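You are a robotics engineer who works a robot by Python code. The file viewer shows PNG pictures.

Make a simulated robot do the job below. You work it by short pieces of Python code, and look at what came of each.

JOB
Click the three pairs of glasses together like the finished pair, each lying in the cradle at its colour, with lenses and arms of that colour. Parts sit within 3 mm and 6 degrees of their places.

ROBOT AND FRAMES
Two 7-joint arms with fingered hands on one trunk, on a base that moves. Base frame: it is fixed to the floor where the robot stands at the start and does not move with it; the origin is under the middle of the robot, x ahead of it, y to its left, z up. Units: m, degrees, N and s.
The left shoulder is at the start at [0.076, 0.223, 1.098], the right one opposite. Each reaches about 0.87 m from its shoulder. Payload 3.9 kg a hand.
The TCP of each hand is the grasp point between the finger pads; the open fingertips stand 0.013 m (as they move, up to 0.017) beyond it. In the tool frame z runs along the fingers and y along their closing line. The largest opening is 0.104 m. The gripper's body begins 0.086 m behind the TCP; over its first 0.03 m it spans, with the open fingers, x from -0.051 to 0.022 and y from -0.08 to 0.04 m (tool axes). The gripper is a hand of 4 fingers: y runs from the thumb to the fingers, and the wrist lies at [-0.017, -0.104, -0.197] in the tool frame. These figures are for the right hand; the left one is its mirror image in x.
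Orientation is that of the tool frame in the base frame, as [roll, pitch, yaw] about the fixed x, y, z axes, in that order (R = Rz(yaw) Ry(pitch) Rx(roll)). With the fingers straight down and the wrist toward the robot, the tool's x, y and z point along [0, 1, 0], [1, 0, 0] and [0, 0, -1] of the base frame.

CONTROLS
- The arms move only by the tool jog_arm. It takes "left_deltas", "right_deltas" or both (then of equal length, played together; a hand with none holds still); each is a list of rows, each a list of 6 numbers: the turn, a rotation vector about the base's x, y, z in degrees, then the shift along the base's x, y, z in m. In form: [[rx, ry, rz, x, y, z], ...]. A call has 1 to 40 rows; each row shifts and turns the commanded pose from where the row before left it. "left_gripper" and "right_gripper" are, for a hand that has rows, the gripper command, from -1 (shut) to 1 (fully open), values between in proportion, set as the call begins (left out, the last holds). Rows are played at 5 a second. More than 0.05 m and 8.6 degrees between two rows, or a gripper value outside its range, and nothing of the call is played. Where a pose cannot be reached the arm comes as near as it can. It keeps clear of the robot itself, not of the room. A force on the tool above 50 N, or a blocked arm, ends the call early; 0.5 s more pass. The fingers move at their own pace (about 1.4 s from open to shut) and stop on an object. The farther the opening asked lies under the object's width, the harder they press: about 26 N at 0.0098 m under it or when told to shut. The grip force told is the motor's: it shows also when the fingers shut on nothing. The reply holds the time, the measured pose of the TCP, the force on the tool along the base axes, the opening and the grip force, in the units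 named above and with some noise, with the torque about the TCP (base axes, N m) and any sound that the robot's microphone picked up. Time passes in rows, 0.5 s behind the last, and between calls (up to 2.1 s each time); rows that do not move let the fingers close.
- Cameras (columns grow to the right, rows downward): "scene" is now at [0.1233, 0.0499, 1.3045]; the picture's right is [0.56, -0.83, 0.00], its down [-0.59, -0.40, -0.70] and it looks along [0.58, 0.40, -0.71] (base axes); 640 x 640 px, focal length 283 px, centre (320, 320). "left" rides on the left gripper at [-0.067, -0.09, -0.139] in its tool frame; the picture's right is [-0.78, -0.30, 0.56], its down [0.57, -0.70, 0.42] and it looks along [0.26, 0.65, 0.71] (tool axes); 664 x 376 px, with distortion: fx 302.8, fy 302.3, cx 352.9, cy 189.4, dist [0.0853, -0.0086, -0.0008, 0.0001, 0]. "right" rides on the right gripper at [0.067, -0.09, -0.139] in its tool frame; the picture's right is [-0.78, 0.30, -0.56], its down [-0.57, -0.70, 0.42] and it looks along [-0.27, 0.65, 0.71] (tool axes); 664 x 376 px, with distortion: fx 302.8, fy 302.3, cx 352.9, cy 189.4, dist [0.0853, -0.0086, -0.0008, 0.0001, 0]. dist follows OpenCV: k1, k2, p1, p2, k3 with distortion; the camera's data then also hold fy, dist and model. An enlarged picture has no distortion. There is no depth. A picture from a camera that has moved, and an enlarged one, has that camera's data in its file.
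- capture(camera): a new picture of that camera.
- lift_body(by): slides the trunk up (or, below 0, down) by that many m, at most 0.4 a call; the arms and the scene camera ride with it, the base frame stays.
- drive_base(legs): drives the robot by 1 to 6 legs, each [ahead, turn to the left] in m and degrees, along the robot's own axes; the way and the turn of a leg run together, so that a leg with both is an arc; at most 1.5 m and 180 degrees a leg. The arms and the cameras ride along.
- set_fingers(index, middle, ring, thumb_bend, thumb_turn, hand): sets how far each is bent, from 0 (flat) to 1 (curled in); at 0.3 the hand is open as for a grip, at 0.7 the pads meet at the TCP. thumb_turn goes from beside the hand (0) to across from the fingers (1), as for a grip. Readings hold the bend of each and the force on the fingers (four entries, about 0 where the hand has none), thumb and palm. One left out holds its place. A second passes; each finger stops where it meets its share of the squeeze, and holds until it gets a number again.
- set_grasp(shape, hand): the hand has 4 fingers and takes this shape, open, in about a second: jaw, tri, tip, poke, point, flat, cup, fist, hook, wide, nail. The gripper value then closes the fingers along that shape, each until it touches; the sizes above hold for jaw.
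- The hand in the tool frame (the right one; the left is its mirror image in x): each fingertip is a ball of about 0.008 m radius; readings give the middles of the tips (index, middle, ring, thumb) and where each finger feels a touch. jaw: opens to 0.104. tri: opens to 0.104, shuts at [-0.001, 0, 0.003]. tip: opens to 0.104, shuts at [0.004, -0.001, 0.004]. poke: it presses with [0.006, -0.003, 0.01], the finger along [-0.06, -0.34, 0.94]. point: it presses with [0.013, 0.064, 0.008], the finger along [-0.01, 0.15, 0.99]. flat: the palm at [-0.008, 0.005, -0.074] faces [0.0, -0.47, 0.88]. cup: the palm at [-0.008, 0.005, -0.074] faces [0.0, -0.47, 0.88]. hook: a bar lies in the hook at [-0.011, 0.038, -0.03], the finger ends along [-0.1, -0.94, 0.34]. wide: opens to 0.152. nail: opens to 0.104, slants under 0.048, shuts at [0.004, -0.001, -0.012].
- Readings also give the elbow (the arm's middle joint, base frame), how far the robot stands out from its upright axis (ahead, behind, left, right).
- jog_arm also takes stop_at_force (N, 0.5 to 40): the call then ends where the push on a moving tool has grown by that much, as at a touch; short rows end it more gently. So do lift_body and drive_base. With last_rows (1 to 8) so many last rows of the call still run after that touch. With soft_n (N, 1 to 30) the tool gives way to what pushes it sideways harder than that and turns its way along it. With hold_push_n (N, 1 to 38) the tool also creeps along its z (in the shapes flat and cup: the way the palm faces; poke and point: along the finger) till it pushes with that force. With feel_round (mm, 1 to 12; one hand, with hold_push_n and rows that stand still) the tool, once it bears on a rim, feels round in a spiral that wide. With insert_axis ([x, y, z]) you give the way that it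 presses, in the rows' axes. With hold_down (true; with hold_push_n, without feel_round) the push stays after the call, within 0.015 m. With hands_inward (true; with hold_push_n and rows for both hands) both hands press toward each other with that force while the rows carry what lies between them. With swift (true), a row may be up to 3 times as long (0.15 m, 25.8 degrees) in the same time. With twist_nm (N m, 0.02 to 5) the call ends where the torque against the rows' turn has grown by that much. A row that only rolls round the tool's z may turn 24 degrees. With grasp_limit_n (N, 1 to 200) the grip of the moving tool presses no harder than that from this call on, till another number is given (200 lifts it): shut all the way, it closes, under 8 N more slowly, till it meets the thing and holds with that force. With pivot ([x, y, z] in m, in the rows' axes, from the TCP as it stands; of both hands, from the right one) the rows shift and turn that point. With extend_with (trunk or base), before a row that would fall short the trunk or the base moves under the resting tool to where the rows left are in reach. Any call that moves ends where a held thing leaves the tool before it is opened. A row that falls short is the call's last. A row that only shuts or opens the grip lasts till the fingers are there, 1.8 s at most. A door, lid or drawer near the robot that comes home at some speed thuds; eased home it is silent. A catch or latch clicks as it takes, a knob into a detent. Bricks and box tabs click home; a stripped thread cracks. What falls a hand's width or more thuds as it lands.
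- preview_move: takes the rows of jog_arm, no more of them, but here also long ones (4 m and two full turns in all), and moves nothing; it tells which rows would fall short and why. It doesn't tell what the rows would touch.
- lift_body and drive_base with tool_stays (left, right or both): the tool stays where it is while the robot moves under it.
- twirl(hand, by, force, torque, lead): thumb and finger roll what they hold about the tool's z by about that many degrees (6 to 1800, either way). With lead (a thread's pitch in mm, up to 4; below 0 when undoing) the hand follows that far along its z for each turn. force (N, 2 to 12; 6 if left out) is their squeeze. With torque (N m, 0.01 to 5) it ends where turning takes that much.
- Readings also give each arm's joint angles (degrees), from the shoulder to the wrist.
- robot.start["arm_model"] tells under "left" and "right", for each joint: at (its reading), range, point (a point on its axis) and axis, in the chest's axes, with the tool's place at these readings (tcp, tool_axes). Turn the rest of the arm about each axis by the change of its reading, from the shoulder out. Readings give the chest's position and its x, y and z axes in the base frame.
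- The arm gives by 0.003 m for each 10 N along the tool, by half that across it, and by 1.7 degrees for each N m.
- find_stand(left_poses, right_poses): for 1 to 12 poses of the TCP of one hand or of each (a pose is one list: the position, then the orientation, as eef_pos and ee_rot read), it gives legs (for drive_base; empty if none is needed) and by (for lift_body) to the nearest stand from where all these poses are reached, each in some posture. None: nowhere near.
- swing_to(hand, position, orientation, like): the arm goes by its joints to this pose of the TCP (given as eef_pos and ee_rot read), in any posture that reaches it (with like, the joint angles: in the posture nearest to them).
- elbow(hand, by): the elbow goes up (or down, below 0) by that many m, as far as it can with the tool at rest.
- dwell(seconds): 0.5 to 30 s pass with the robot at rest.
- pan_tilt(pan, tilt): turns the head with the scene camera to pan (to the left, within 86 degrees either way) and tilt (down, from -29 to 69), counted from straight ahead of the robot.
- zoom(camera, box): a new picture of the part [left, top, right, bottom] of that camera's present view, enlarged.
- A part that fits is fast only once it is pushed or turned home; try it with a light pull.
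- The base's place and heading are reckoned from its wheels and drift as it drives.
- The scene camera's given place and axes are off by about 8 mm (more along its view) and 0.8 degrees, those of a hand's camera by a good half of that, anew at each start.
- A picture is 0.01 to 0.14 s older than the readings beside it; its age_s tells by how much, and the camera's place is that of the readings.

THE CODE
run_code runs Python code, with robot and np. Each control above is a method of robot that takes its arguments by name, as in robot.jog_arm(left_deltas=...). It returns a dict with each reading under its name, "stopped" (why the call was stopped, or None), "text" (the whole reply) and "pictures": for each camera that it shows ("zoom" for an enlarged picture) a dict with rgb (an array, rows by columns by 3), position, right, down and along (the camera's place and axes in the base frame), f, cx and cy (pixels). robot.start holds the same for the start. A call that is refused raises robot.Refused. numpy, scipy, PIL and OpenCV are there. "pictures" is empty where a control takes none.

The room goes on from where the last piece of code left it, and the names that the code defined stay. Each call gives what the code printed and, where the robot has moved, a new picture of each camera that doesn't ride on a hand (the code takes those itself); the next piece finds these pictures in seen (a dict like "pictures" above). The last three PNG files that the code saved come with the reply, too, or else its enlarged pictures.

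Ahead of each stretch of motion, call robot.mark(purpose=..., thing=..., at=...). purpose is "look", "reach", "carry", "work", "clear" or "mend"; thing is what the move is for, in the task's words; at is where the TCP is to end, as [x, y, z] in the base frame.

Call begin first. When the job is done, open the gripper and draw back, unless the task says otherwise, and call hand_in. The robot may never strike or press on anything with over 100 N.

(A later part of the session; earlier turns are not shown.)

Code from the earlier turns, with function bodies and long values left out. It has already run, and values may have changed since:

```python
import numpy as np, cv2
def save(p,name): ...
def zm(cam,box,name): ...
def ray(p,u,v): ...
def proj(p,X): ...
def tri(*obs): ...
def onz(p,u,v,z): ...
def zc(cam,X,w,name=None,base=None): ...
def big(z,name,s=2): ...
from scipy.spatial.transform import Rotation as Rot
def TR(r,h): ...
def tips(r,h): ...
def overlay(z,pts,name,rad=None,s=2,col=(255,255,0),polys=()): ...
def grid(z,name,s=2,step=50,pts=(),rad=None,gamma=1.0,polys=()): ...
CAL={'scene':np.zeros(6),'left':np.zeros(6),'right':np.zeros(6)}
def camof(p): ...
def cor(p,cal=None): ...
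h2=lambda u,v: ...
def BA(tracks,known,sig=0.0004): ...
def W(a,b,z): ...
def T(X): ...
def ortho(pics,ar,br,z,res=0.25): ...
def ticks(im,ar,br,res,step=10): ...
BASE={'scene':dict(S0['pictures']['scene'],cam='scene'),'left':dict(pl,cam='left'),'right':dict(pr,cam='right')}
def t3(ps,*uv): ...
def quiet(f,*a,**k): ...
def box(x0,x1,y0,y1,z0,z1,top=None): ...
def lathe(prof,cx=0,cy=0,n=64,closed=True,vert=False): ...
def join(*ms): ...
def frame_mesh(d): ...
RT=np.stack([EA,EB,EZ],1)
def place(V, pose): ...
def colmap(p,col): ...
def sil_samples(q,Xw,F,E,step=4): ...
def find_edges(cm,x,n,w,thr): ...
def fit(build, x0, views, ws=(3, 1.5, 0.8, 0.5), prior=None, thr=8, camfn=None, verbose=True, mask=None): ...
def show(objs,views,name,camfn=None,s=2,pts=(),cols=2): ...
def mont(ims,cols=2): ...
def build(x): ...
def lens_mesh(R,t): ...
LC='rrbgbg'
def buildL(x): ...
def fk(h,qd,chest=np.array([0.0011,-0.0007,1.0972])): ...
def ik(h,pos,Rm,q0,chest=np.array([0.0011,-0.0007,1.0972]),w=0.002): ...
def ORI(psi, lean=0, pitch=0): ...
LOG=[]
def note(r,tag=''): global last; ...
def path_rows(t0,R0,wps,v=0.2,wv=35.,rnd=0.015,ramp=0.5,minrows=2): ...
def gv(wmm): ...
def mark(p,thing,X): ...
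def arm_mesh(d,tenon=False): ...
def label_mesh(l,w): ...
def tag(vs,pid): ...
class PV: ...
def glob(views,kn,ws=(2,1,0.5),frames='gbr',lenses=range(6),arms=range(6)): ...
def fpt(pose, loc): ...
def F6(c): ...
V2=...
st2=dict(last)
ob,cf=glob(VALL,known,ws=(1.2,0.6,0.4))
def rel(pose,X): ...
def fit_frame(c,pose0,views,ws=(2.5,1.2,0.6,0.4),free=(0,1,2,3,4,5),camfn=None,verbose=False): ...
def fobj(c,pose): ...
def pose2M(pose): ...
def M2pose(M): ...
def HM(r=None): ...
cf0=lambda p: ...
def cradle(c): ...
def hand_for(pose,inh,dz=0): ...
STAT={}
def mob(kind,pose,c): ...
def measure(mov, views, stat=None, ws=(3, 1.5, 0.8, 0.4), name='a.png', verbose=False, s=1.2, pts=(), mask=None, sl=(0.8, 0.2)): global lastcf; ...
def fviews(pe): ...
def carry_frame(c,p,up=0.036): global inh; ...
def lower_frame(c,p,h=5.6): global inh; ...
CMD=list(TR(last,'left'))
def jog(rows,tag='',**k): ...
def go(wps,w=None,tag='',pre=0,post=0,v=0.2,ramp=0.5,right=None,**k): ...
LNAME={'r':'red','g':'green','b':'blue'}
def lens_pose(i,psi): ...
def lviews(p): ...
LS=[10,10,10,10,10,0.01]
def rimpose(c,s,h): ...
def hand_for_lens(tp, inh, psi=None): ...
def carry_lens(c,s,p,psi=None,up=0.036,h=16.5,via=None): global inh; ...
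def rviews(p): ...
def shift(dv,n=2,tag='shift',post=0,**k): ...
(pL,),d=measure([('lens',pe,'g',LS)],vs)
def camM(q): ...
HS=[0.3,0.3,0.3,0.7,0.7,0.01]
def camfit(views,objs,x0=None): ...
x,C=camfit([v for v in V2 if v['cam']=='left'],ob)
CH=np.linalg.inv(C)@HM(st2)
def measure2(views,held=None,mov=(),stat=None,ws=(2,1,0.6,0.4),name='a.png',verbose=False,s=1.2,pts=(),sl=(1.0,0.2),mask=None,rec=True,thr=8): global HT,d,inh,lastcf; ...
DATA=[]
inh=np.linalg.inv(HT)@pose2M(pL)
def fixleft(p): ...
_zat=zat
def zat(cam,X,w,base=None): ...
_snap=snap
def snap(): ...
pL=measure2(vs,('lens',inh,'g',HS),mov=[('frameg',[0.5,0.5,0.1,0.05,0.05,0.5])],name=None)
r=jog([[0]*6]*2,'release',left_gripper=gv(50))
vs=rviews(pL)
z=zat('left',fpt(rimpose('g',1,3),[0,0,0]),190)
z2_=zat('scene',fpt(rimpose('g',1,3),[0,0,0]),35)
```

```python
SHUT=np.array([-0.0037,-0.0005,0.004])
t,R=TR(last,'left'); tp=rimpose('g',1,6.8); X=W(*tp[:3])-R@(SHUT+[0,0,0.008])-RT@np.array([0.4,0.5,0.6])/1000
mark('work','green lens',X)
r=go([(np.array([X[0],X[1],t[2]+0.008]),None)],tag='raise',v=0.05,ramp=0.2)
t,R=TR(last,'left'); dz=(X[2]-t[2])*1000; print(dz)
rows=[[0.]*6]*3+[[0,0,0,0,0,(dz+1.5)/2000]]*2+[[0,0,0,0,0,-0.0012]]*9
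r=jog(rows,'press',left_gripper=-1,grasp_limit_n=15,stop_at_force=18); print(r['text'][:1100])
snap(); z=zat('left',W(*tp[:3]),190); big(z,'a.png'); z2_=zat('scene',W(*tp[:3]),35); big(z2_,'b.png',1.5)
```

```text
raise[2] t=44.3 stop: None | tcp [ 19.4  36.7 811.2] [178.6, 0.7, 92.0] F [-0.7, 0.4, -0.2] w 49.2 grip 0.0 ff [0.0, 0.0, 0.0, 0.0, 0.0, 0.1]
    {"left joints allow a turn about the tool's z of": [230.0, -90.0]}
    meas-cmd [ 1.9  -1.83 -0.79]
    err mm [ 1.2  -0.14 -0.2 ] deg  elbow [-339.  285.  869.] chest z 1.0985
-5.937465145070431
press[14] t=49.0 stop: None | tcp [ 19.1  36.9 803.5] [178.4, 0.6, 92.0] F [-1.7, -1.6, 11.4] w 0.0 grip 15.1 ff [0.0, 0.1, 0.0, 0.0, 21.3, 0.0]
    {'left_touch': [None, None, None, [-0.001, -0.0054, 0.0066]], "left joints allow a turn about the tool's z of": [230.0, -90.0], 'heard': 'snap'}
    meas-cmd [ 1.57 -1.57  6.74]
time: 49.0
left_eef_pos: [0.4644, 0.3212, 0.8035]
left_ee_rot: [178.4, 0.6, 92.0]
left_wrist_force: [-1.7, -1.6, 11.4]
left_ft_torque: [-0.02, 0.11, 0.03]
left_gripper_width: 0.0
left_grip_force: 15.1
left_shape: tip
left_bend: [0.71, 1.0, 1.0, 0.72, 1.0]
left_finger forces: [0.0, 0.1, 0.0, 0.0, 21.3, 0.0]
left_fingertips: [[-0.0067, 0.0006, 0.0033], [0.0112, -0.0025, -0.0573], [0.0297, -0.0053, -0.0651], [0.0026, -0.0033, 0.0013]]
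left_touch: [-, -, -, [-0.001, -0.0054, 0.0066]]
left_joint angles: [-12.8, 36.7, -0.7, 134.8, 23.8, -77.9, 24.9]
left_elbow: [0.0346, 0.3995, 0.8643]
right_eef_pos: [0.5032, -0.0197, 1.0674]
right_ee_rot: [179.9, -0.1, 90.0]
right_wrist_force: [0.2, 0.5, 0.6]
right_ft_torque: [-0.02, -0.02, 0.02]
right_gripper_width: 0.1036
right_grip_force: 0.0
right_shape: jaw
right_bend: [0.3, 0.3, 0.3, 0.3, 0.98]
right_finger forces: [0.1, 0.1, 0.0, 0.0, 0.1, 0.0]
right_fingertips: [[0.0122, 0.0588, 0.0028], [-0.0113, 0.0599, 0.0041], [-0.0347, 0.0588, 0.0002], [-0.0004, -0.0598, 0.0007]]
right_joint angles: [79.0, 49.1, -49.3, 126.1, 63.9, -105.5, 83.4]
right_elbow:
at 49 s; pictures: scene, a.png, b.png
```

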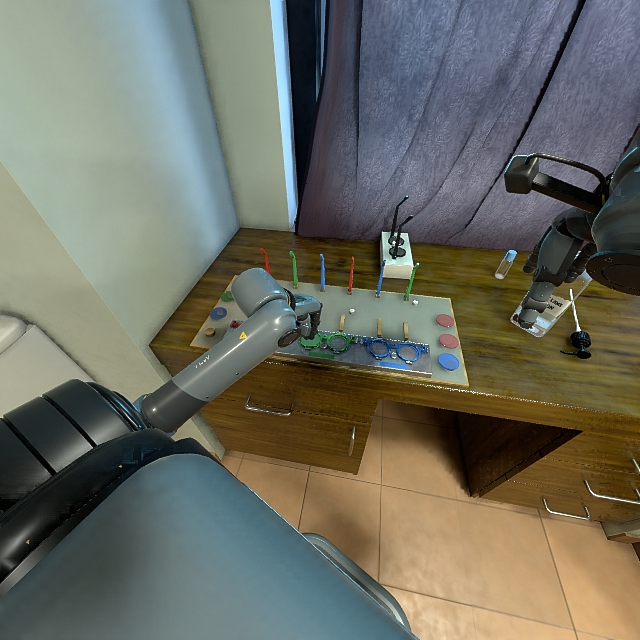

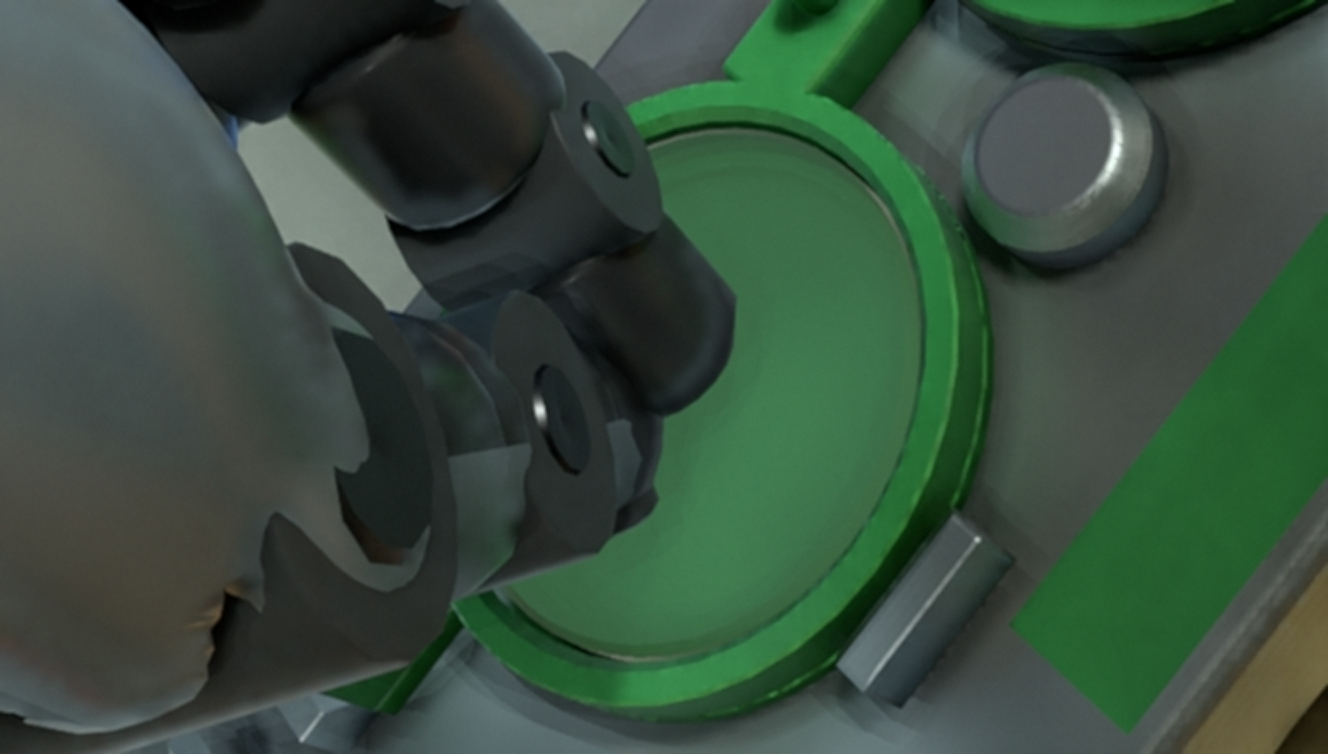

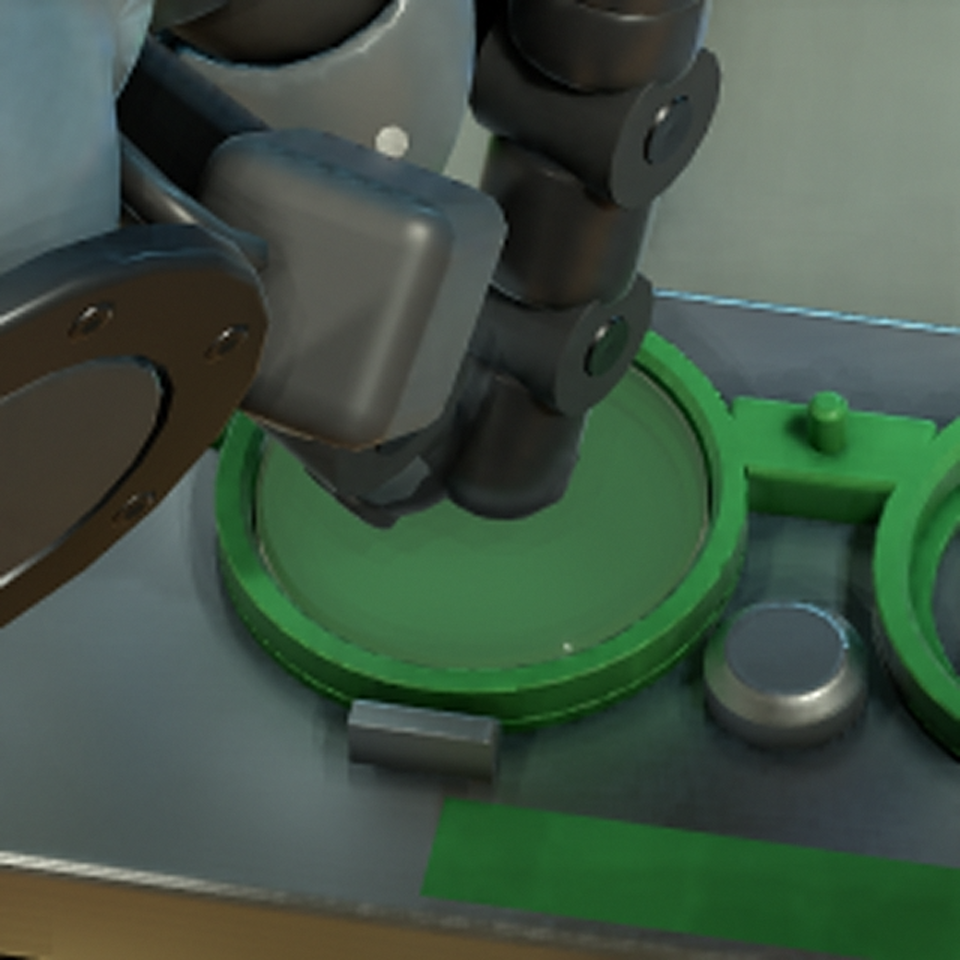

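```python
OFF=np.array([1.7,-0.8,-0.2])   # true - commanded, tray mm, usual value
def mv(wps,w=None,tag='',pre=0,post=0,v=0.2,ramp=0.45,right=None,off=None,wv=35.,**k):
    o=RT@(OFF if off is None else np.array(off))/1000
    rows=[[0.]*6]*pre+path_rows(CMD[0],CMD[1],[(np.array(x[0])-o,)+tuple(x[1:]) for x in wps],v=v,ramp=ramp,wv=wv)+[[0.]*6]*post
    if w is not None: k['left_gripper']=gv(w)
    if right is not None:
        rr=path_rows(*TR(last,'right'),right,v=0.12); n=max(len(rr),len(rows)); rows+=[[0.]*6]*(n-len(rows)); k['right_deltas']=rr+[[0.]*6]*(n-len(rr))
    r=jog(rows,tag,**k); print('    read-target',np.round(T(TR(r,'left')[0])-T(wps[-1][0]),2),'elbow',np.round(T(r['left_elbow'])),'chest z',r['chest position'][2],r['left_joint angles'])
    return r
def here(): return CMD[0]+RT@OFF/1000
def true_tips(): return (HT[:3,3]+np.array(last['left_fingertips'])@HT[:3,:3].T)
def to_lens(i,psi,up=0.032,right=None,v=0.18):
    Xg,Rg=lens_pose(i,psi); t=TR(last,'left')[0]; mark('reach',LNAME[LC[i]]+' lens',Xg)
    r=mv([(t+[0,0,up],None,0.1),(Xg+[0,0,0.045],Rg),(Xg+[0,0,0.012],Rg,0.09),(Xg+[0,0,0.0005],Rg,0.035)],w=55,tag='at lens',v=v,post=1,right=right,grasp_limit_n=200)
    snap(); global vs; p=STAT['lens%d'%i][1]; vs=lviews(p)
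    measure2(vs,mov=[('lens%d'%i,[1,1,0.3,0.01,0.01,0.01])],pts=tips(r,'left')[[0,3]]); p=STAT['lens%d'%i][1]
    a,b=[rel(p,true_tips()[k]) for k in (0,3)]; u=(a-b)/np.linalg.norm(a-b); m=(a+b)/2
    print('tips',a,b,'sideways %.2f'%(m[0]*-u[1]+m[1]*u[0]),'along %.2f'%(m@u)); return a,b
a,b=to_lens(3,15)
```

```text
at lens[17] t=52.7 stop: None | tcp [140.5 298.2 785.5] [178.7, -0.2, 99.3] F [-0.7, 0.2, 1.1] w 53.8 grip 0.0 ff [0.0, 0.0, 0.0, 0.1, 0.1, 0.0]
    {"left joints allow a turn about the tool's z of": [100.0, -180.0]}
    meas-cmd [ 0.1  -0.93 -0.86]
    read-target [-1.6  -0.13 -0.66] elbow [-301.  312.  906.] chest z 1.0985 [-8.1, 45.9, 26.5, 97.7, 50.7, -68.5, -6.1]
true-read [ 1.89 -1.04  0.4 ] true-cam [ 1.89 -1.04  0.4 ] true-cmd [ 2.   -1.97 -0.45] rot [ 0.14 -0.26 -0.1 ]
lens3 [139.41 295.17 780.34  -0.     0.    -0.  ] moved [ 0.24  0.2  -0.18 -0.    0.   -0.  ]
tips [ 32.9943 -16.3486   2.1619] [-33.199   12.0774   1.8418] sideways -2.00 along 0.76
at 53 s; pictures: scene, a.png
```

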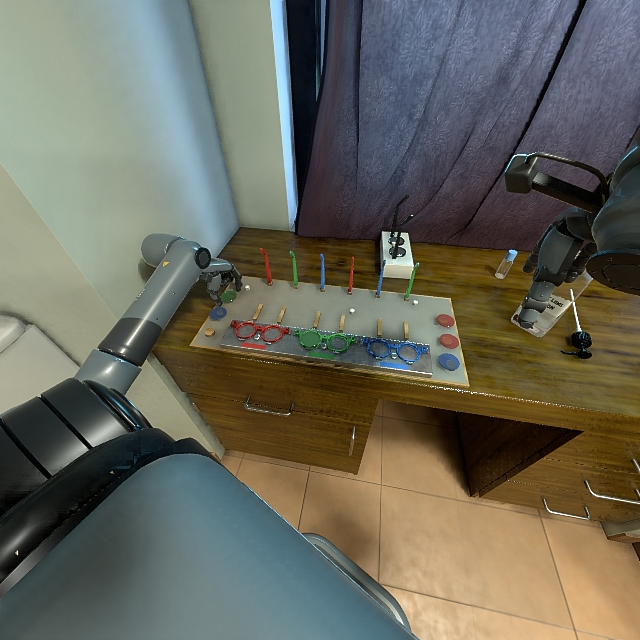

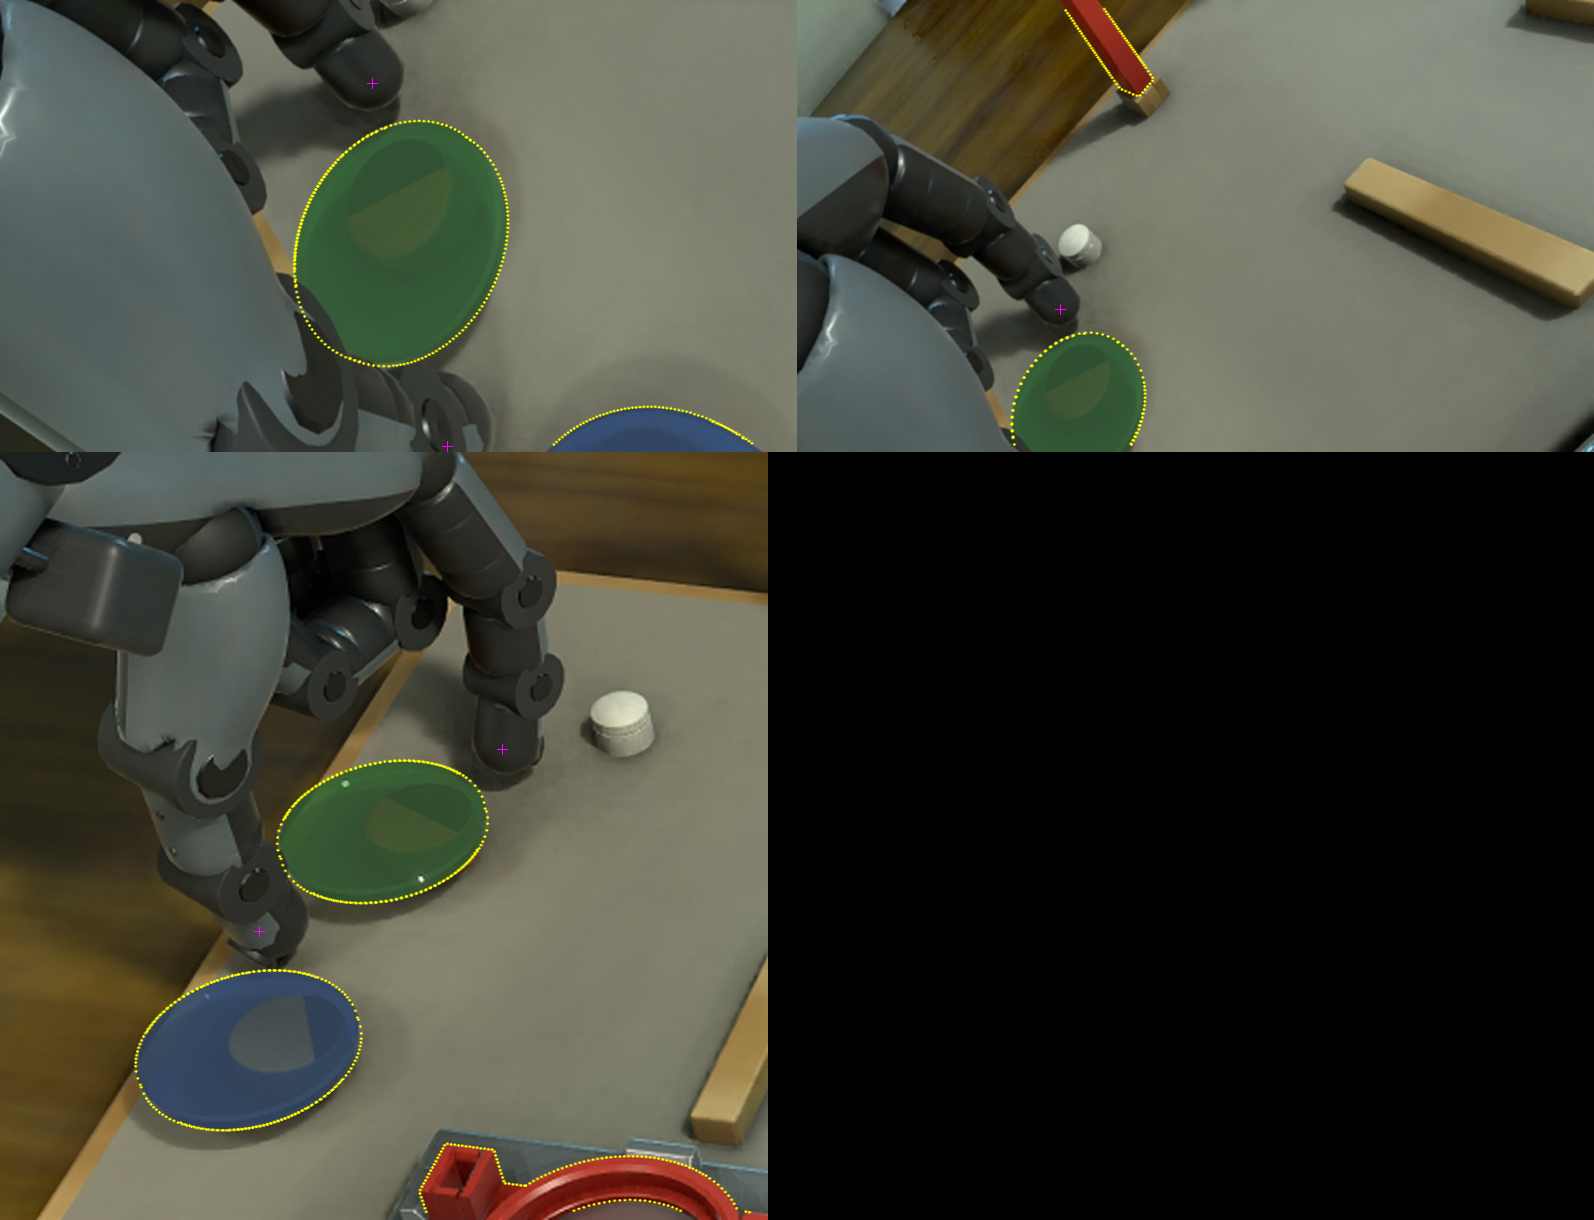

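```python
def grab_lens(i,a,b):
    global inh,vs,pL
    u=(a-b)/np.linalg.norm(a-b); m=(a+b)/2; n=np.array([-u[1],u[0],0]); sw=m@n+0.2
    dv=-sw*n*(abs(sw)>0.5); dz=1.6-m[2]; dv[2]=dz if abs(dz)>0.3 else 0
    r=shift(dv,1,'close',post=4,left_gripper=-1,grasp_limit_n=3.5); print(r['left_fingertips'])
    snap(); k='lens%d'%i; vs=lviews(STAT[k][1]); measure2(vs,mov=[(k,LS)],ws=(3,1.5,0.8,0.4,0.4)); pL=STAT.pop(k)[1]; inh=np.linalg.inv(HT)@pose2M(pL)
    a,b=[rel(pL,true_tips()[k]) for k in (0,3)]; u=(a-b)/np.linalg.norm(a-b); m=(a+b)/2
    print('tips',a,b,'sideways %.2f'%(m[0]*-u[1]+m[1]*u[0]),'inh',np.round(inh[:3,3]*1000,2))
    return -0.5<a[2]<3.6 and -0.5<b[2]<3.6 and 0.036<r['left_gripper_width']<0.046
def carry_lens(c,s,psi=None,up=0.036,h=12.8,v=0.2):
    global vs,pL
    X,Rm=hand_for_lens(rimpose(c,s,h),inh,psi); t=HT[:3,3]; mark('carry',LNAME[c]+' lens',X)
    r=mv([(t+[0,0,up],None,0.09),(X+[0,0,0.022],Rm),(X+[0,0,0.008],Rm,0.06),(X,Rm,0.025)],tag='over rim',v=v,post=1)
    print(r['left_fingertips']); return look_lens(c,s)
def look_lens(c,s):
    global vs,pL
    snap(); vs=rviews(rimpose(c,s,12)); 
    pL=measure2(vs,('lens',inh,c,HS),mov=[('frame'+c,[0.5,0.5,0.1,0.05,0.05,0.5])],ws=(2.5,1.2,0.8,0.5,0.4)); e=pL-rimpose(c,s,0); print('lens - rim',np.round(e,2)); return e
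ok=grab_lens(3,a,b)
if ok: e=carry_lens('g',-1,15)
```

```text
close[5] t=54.2 stop: None | tcp [142.8 300.1 785.6] [178.6, -0.2, 99.3] F [0.4, 0.2, 0.9] w 41.3 grip 3.7 ff [3.2, 0.0, 0.0, 0.0, 3.0, 0.0]
    {'left_mean force': [0.07, 0.0, -0.2], 'left_touch': [[-0.0082, 0.0214, 0.0042], None, None, [-0.0009, -0.0233, 0.0032]], "left joints allow a turn about the tool's z of": [90.0, -180.0]}
    meas-cmd [ 1.69 -0.66 -0.36]
[[-0.0092, 0.026, 0.0041], [0.0114, -0.0029, -0.0509], [0.0302, -0.007, -0.0579], [0.0007, -0.0305, 0.0025]]
true-read [ 0.53 -0.72  0.04] true-cam [ 0.53 -0.72  0.04] true-cmd [ 2.22 -1.37 -0.31] rot [ 0.11 -0.26 -0.07]
lens3 [140.36 295.14 780.36   0.11  -0.64   0.  ] moved [ 0.95 -0.03  0.02  0.11 -0.64  0.  ]
tips [ 25.7592 -11.3694   1.5344] [-26.2409  12.8841   2.2995] sideways 0.58 inh [-4.92 -1.85  5.22]
over rim[17] t=57.9 stop: None | tcp [ 20.3 -27.4 805.3] [179.1, 0.4, 99.5] F [0.7, 0.6, -0.5] w 41.1 grip 3.6 ff [3.1, 0.0, 0.0, 0.0, 3.2, 0.0]
    {'left_touch': [[-0.0085, 0.0201, 0.0039], None, None, [-0.0011, -0.0226, 0.0028]], "left joints allow a turn about the tool's z of": [240.0, -70.0]}
    meas-cmd [ 1.26 -0.44 -0.04]
    read-target [-0.44  0.36  0.16] elbow [-297.  245.  856.] chest z 1.0985 [-1.9, 34.0, -14.4, 131.7, 10.8, -86.2, 39.7]
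[[-0.0092, 0.026, 0.0041], [0.0111, -0.0034, -0.0518], [0.0295, -0.0063, -0.0598], [0.0007, -0.0305, 0.0025]]
true-read [ 0.16 -0.25  0.11] true-cam [ 0.16 -0.25  0.11] true-cmd [ 1.42 -0.7   0.07] rot [-0.13 -0.    0.17]
frameg [ 17.39   0.89 787.24   0.06  -0.16   0.66] moved [ 0.03  0.01 -0.    0.    0.   -0.06]
held [ 17.44 -31.94 800.16  -0.05  -0.24   0.24] in-hand change [-0.08  0.02 -0.02  0.08 -0.24  0.  ]
lens - rim [-0.34  0.1  13.06 -0.05 -0.24  0.24]
at 58 s; pictures: scene, a.png
```

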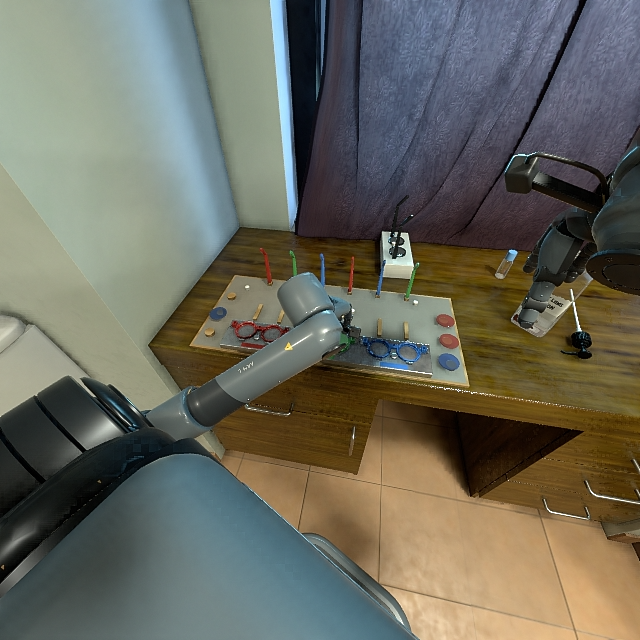

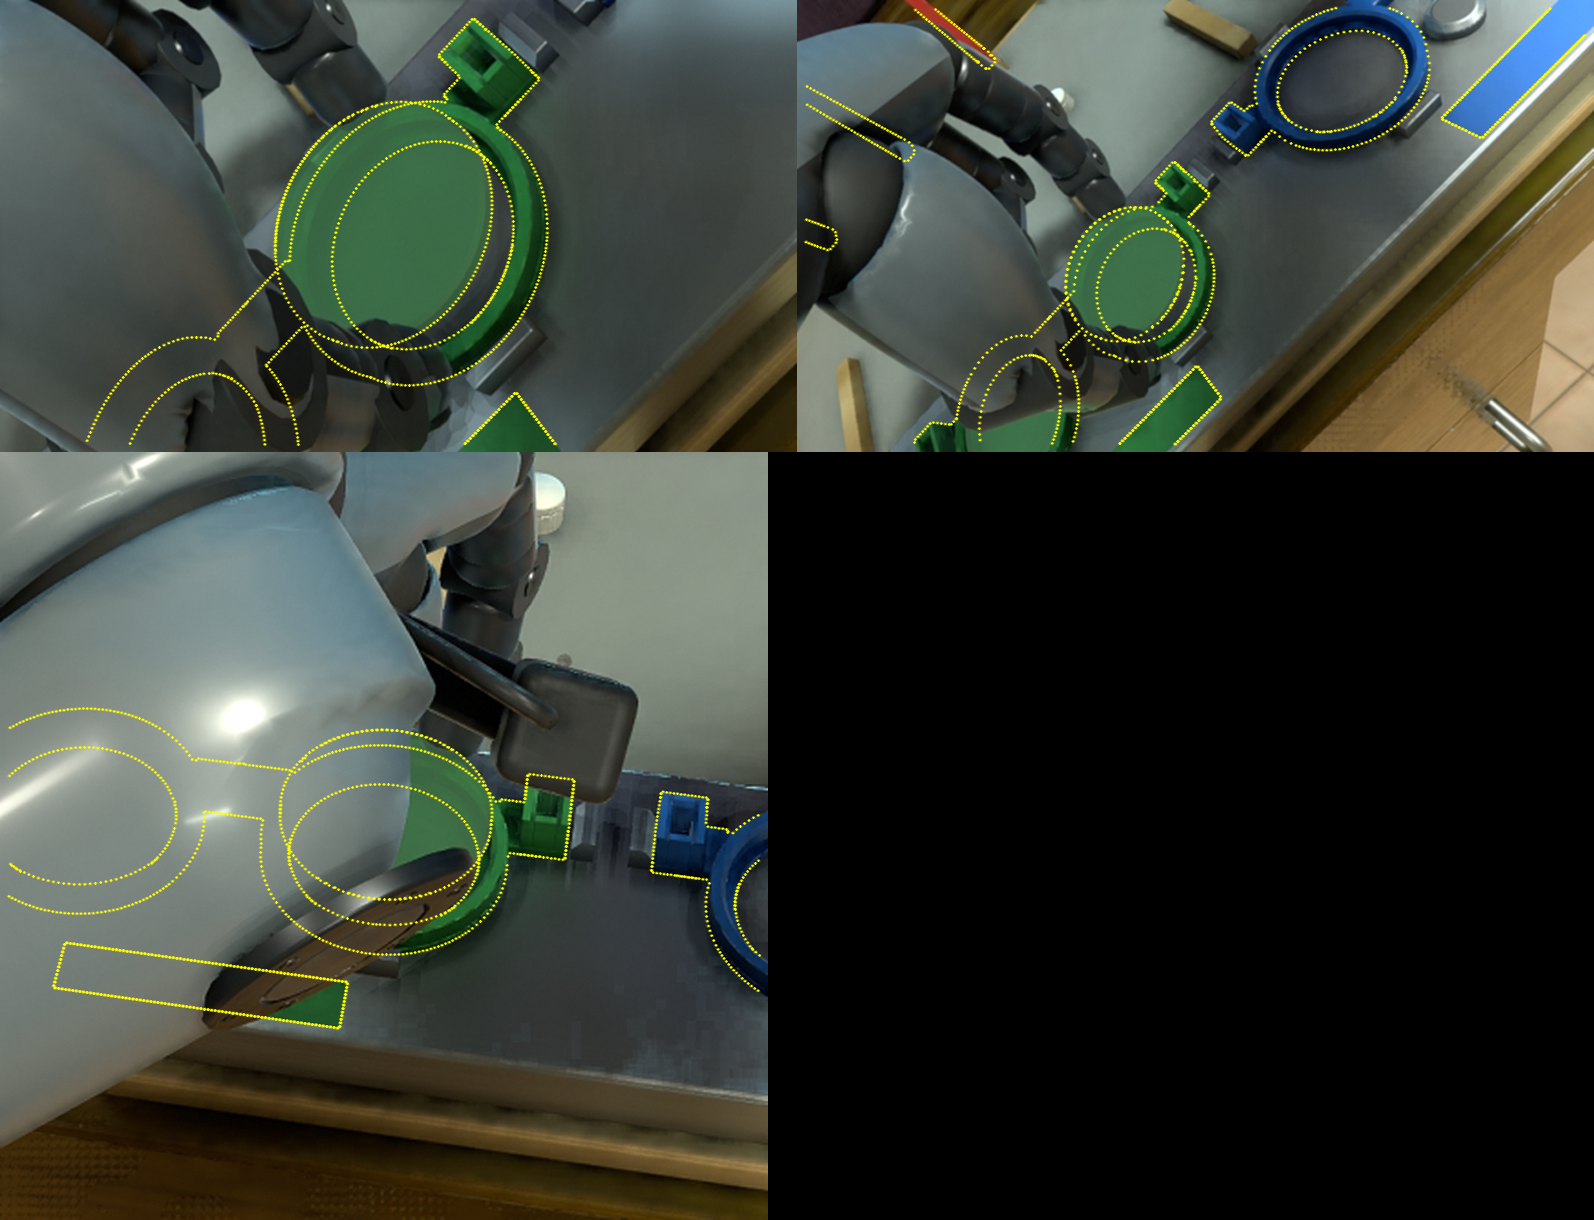

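```python
def drop_lens(c,s,e):
    dz=min(0,11.3-e[2]); r=shift([0,0,dz],1,'release',post=2,left_gripper=gv(50))
    snap(); X=fpt(rimpose(c,s,3),[0,0,0]); z=zat('left',X,190); big(z,'a.png'); z2_=zat('scene',X,35); big(z2_,'b.png',1.2)
drop_lens('g',-1,e)
```

```text
release[3] t=58.9 stop: None | tcp [ 20.1 -28.5 803.1] [179.1, 0.4, 99.5] F [0.8, -0.2, -0.4] w 47.8 grip 0.1 ff [0.1, 0.0, 0.1, 0.0, 0.0, 0.1]
    {'left_mean force': [0.24, -0.08, -0.21], "left joints allow a turn about the tool's z of": [240.0, -70.0]}
    meas-cmd [ 1.08 -1.57 -0.49]
at 59 s; pictures: scene, a.png, b.png
```

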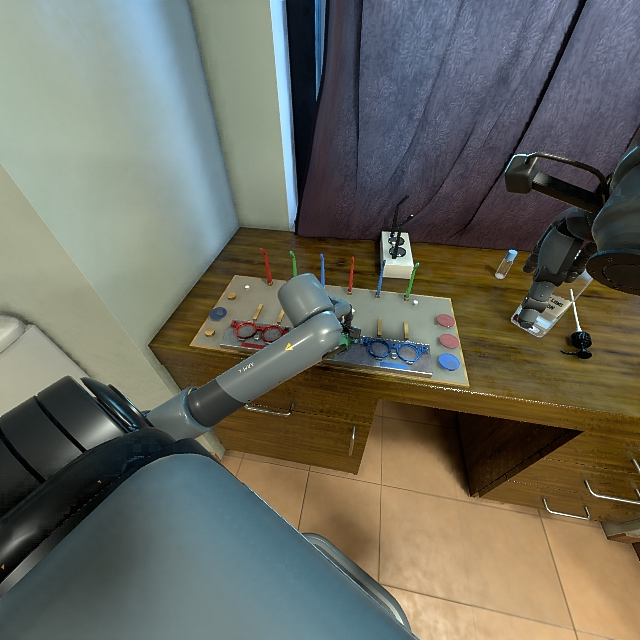

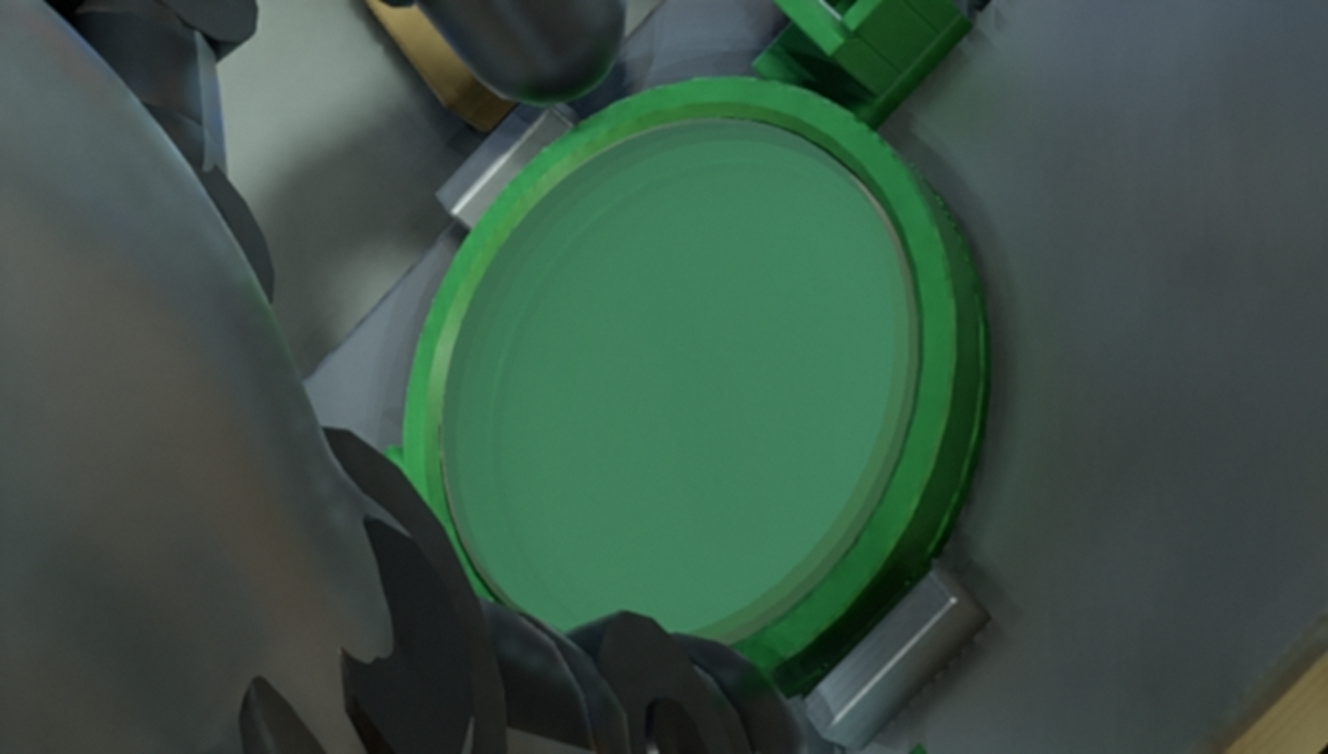

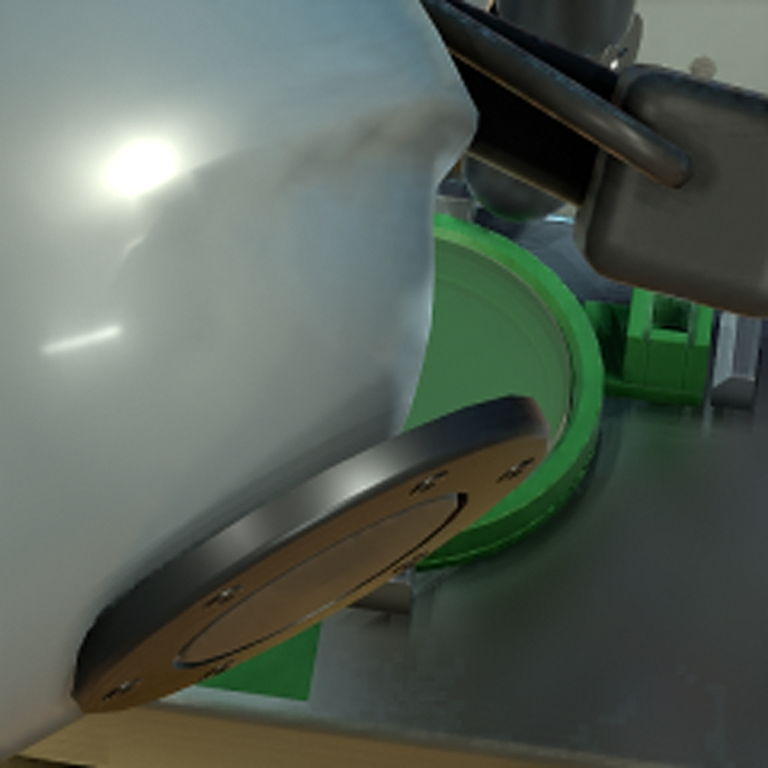

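```python
def press_lens(c,s):
    R=CMD[1]; tp=rimpose(c,s,6.8); X=W(*tp[:3])-R@(SHUT+[0,0,0.008]); mark('work',LNAME[c]+' lens',X)
    r=mv([(np.array([X[0],X[1],0.8115]),None)],tag='raise',v=0.05,ramp=0.2)
    rows=[[0.]*6]+[[0,0,0,0,0,-0.0025]]*2+[[0,0,0,0,0,-0.0018]]*6
    r=jog(rows,'press',left_gripper=-1,grasp_limit_n=15,stop_at_force=20)
    snap(); z=zat('left',W(*tp[:3]),190); big(z,'a.png'); return r
r=press_lens('g',-1)
```

```text
raise[2] t=59.8 stop: None | tcp [ 19.1 -29.2 811.5] [179.1, 0.4, 99.5] F [-0.5, -0.4, 0.2] w 49.7 grip 0.1 ff [0.1, 0.1, 0.1, 0.0, 0.1, 0.1]
    {"left joints allow a turn about the tool's z of": [240.0, -70.0]}
    meas-cmd [ 1.71 -1.5  -0.2 ]
    read-target [ 0.01 -0.7   0.  ] elbow [-297.  243.  852.] chest z 1.0985 [-1.4, 34.1, -14.2, 132.4, 11.1, -87.3, 39.8]
press[9] t=63.7 stop: None | tcp [ 16.5 -30.1 803.5] [178.9, 0.2, 99.4] F [-3.6, -3.9, 15.4] w 0.1 grip 14.8 ff [0.0, 0.0, 0.0, 0.0, 25.7, 0.0]
    {'left_touch': [None, None, None, [0.0, -0.0062, 0.0084]], "left joints allow a turn about the tool's z of": [240.0, -70.0], 'heard': 'snap'}
    meas-cmd [-0.9  -2.41  7.6 ]
at 64 s; pictures: scene, a.png
```

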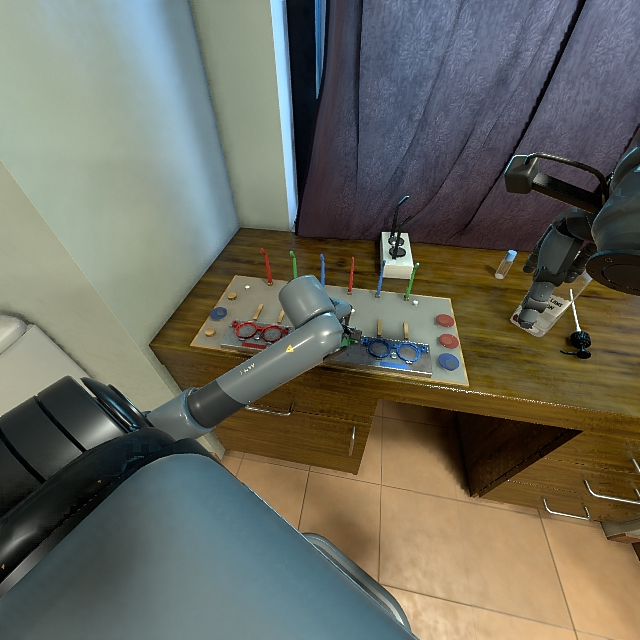

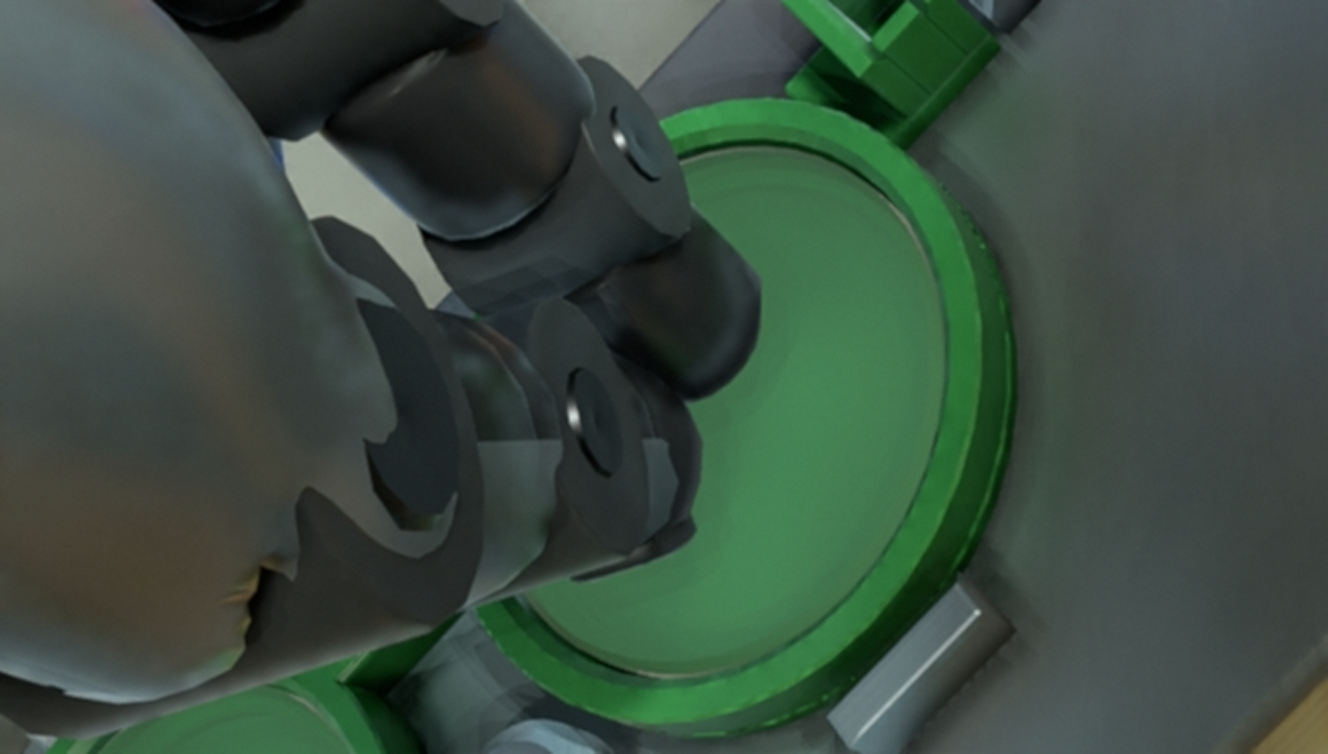

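```python
a,b=to_lens(4,15)
ok=grab_lens(4,a,b)
if ok: e=carry_lens('b',1,22)
```

```text
at lens[18] t=68.1 stop: None | tcp [ 71.7 297.6 787.2] [178.8, -0.1, 99.3] F [0.1, -0.5, -0.2] w 56.3 grip 0.0 ff [0.1, 0.0, 0.1, 0.1, 0.1, 0.0]
    {"left joints allow a turn about the tool's z of": [180.0, -220.0]}
    meas-cmd [ 0.92 -1.2   0.84]
    read-target [-0.78 -0.4   1.04] elbow [-366.  316.  890.] chest z 1.0991 [-19.6, 38.7, 33.1, 112.1, 50.1, -71.3, -5.7]
true-read [ 1.01  0.13 -0.87] true-cam [ 1.01  0.13 -0.87] true-cmd [ 1.93 -1.07 -0.03] rot [ 0.09  0.   -0.06]
lens4 [ 69.62 294.79 780.54   0.    -0.    -0.  ] moved [-0.01  0.11  0.02  0.   -0.   -0.  ]
tips [ 33.2168 -15.9729   2.2639] [-32.0776  11.9473   1.839 ] sideways -1.63 along 1.33
close[5] t=69.6 stop: None | tcp [ 73.5 299.8 786. ] [178.7, 0.1, 99.3] F [-0.3, -0.4, 0.6] w 39.7 grip 4.0 ff [3.6, 0.0, 0.1, 0.0, 3.8, 0.0]
    {'left_mean force': [0.25, -0.22, 0.03], 'left_touch': [[-0.0075, 0.0201, 0.0042], None, None, [-0.002, -0.0255, 0.0027]], "left joints allow a turn about the tool's z of": [180.0, -220.0]}
    meas-cmd [ 2.11 -0.34  0.09]
[[-0.0089, 0.0251, 0.0043], [0.0111, -0.0035, -0.0505], [0.0298, -0.0073, -0.0592], [-0.0002, -0.0315, 0.0031]]
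true-read [-0.22 -0.66  0.04] true-cam [-0.22 -0.66  0.04] true-cmd [ 1.89 -1.    0.14] rot [-0.02 -0.02 -0.08]
lens4 [ 69.42 295.57 780.48  -0.32  -0.82   0.  ] moved [-0.2   0.78 -0.06 -0.32 -0.82  0.  ]
tips [ 25.8844 -11.5666   1.3732] [-26.5105  11.5574   2.2378] sideways -0.13 inh [-4.47 -2.91  5.51]
over rim[19] t=73.5 stop: None | tcp [  21.4 -125.6  805.1] [179.8, 0.1, 92.2] F [0.2, -0.1, -0.1] w 39.8 grip 3.5 ff [3.5, 0.0, 0.1, 0.0, 3.5, 0.0]
    {'left_touch': [[-0.0069, 0.0199, 0.0041], None, None, [-0.0013, -0.024, 0.0029]], "left joints allow a turn about the tool's z of": [240.0, -60.0]}
    meas-cmd [ 0.53 -2.18 -0.53]
    read-target [-1.17 -1.38 -0.33] elbow [-248.  190.  852.] chest z 1.0991 [11.6, 28.9, -25.8, 123.2, 9.0, -88.5, 40.7]
[[-0.0092, 0.0254, 0.0034], [0.011, -0.0042, -0.0522], [0.0304, -0.007, -0.0601], [-0.0002, -0.0315, 0.0031]]
true-read [0.24 1.18 0.53] true-cam [0.24 1.18 0.53] true-cmd [ 0.77 -1.   -0.  ] rot [ 0.05  0.23 -0.05]
frameb [  18.25 -160.21  787.09   -0.03   -0.2     0.05] moved [-0.03  0.04  0.   -0.   -0.   -0.04]
held [  17.42 -127.49  800.16    0.04    0.71   -6.97] in-hand change [0.15 0.03 0.05 0.02 0.48 0.  ]
lens - rim [-0.8  -0.22 13.06  0.04  0.71 -6.97]
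at 74 s; pictures: scene, a.png
```

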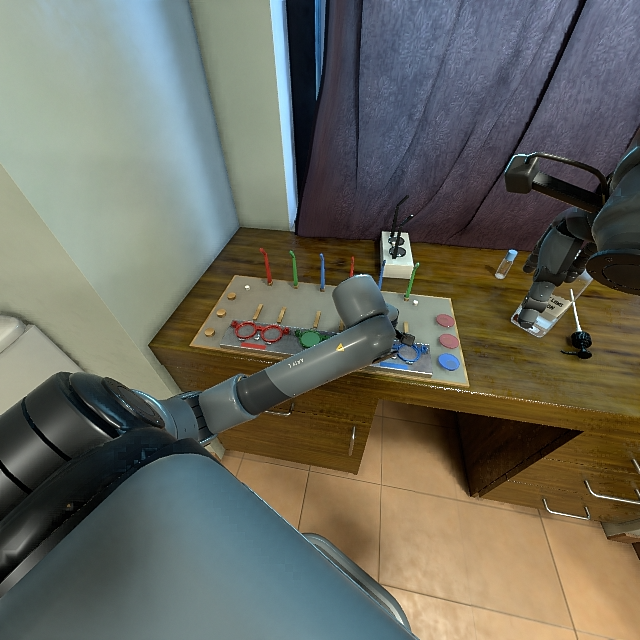

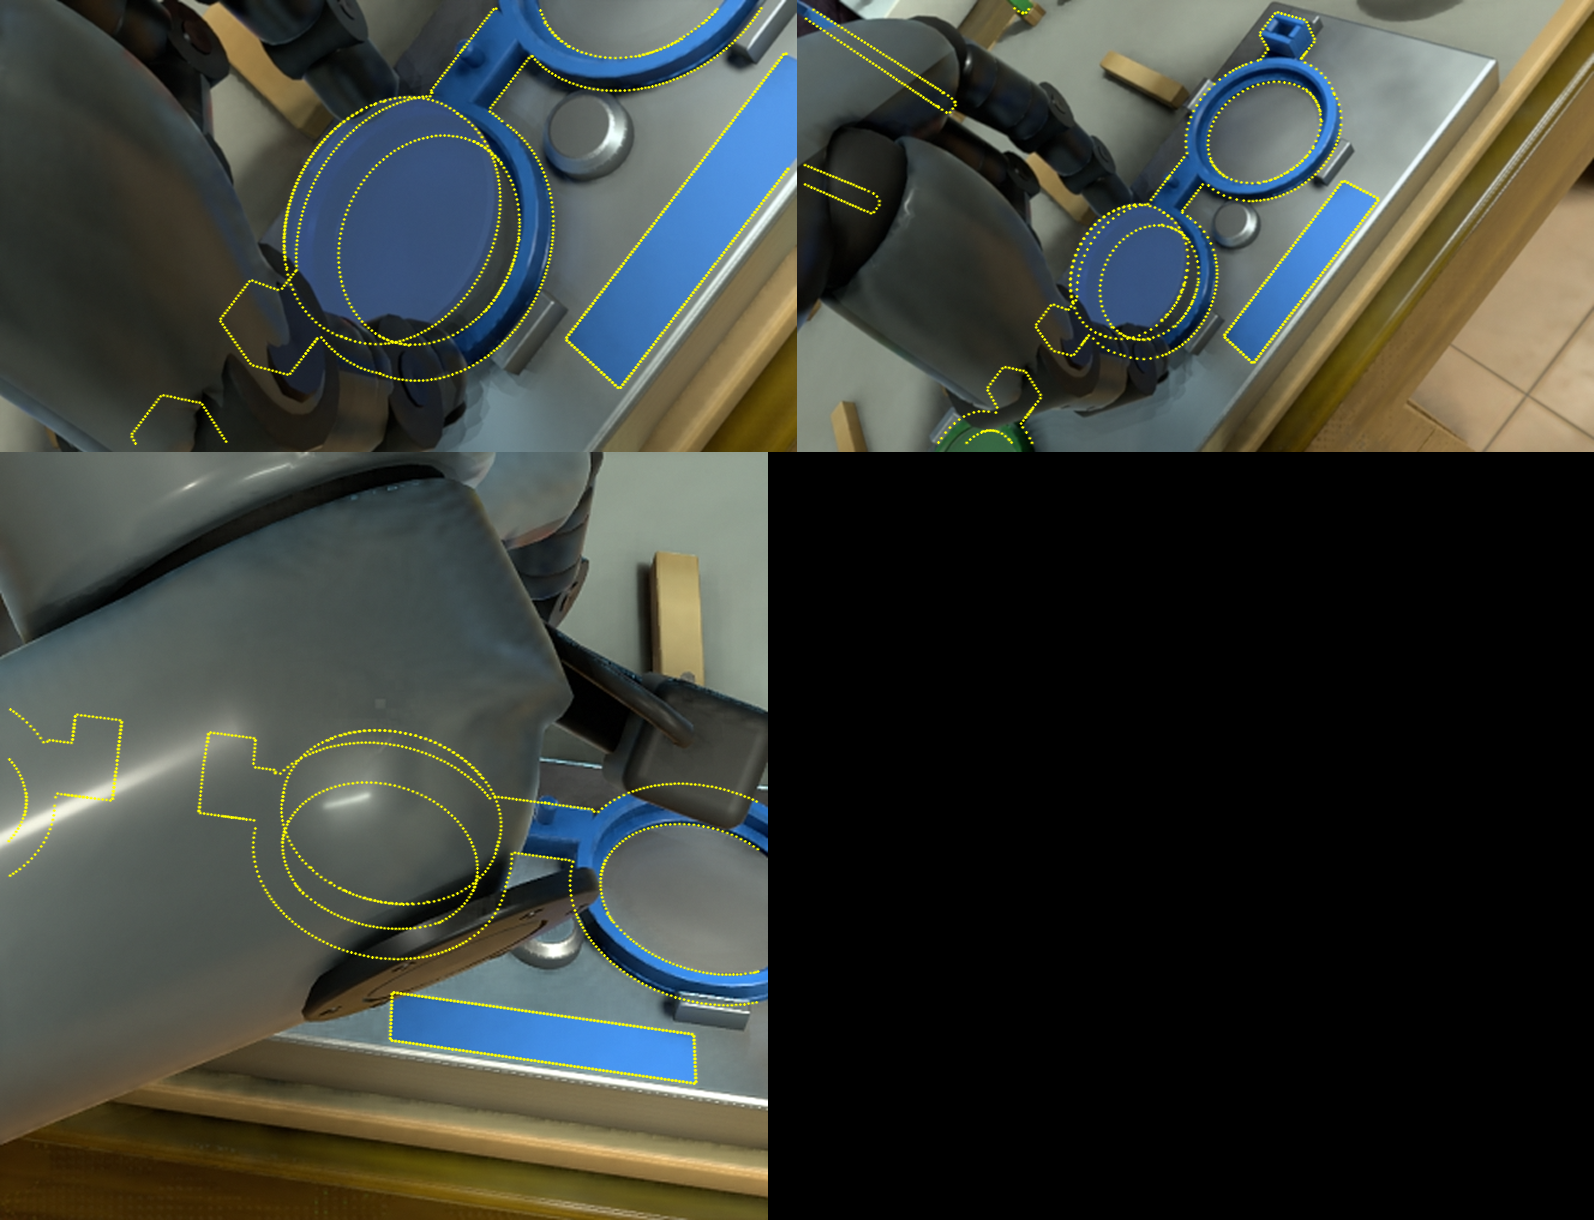

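```python
def drop_lens(c,s,e):
    dz=min(0,11.3-e[2]); r=shift([-0.8*e[0],-0.8*e[1],dz],1,'release',post=2,left_gripper=gv(50))
    snap(); X=fpt(rimpose(c,s,3),[0,0,0]); z=zat('left',X,190); big(z,'a.png')
drop_lens('b',1,e)
```

```text
release[3] t=74.6 stop: None | tcp [  23.1 -124.3  803.4] [179.7, 0.1, 92.2] F [0.9, 0.2, -1.2] w 48.6 grip 0.1 ff [0.0, 0.1, 0.0, 0.1, 0.0, 0.1]
    {'left_mean force': [-0.2, 0.05, 0.11], "left joints allow a turn about the tool's z of": [240.0, -60.0]}
    meas-cmd [ 1.58 -1.03 -0.47]
at 75 s; pictures: scene, a.png
```

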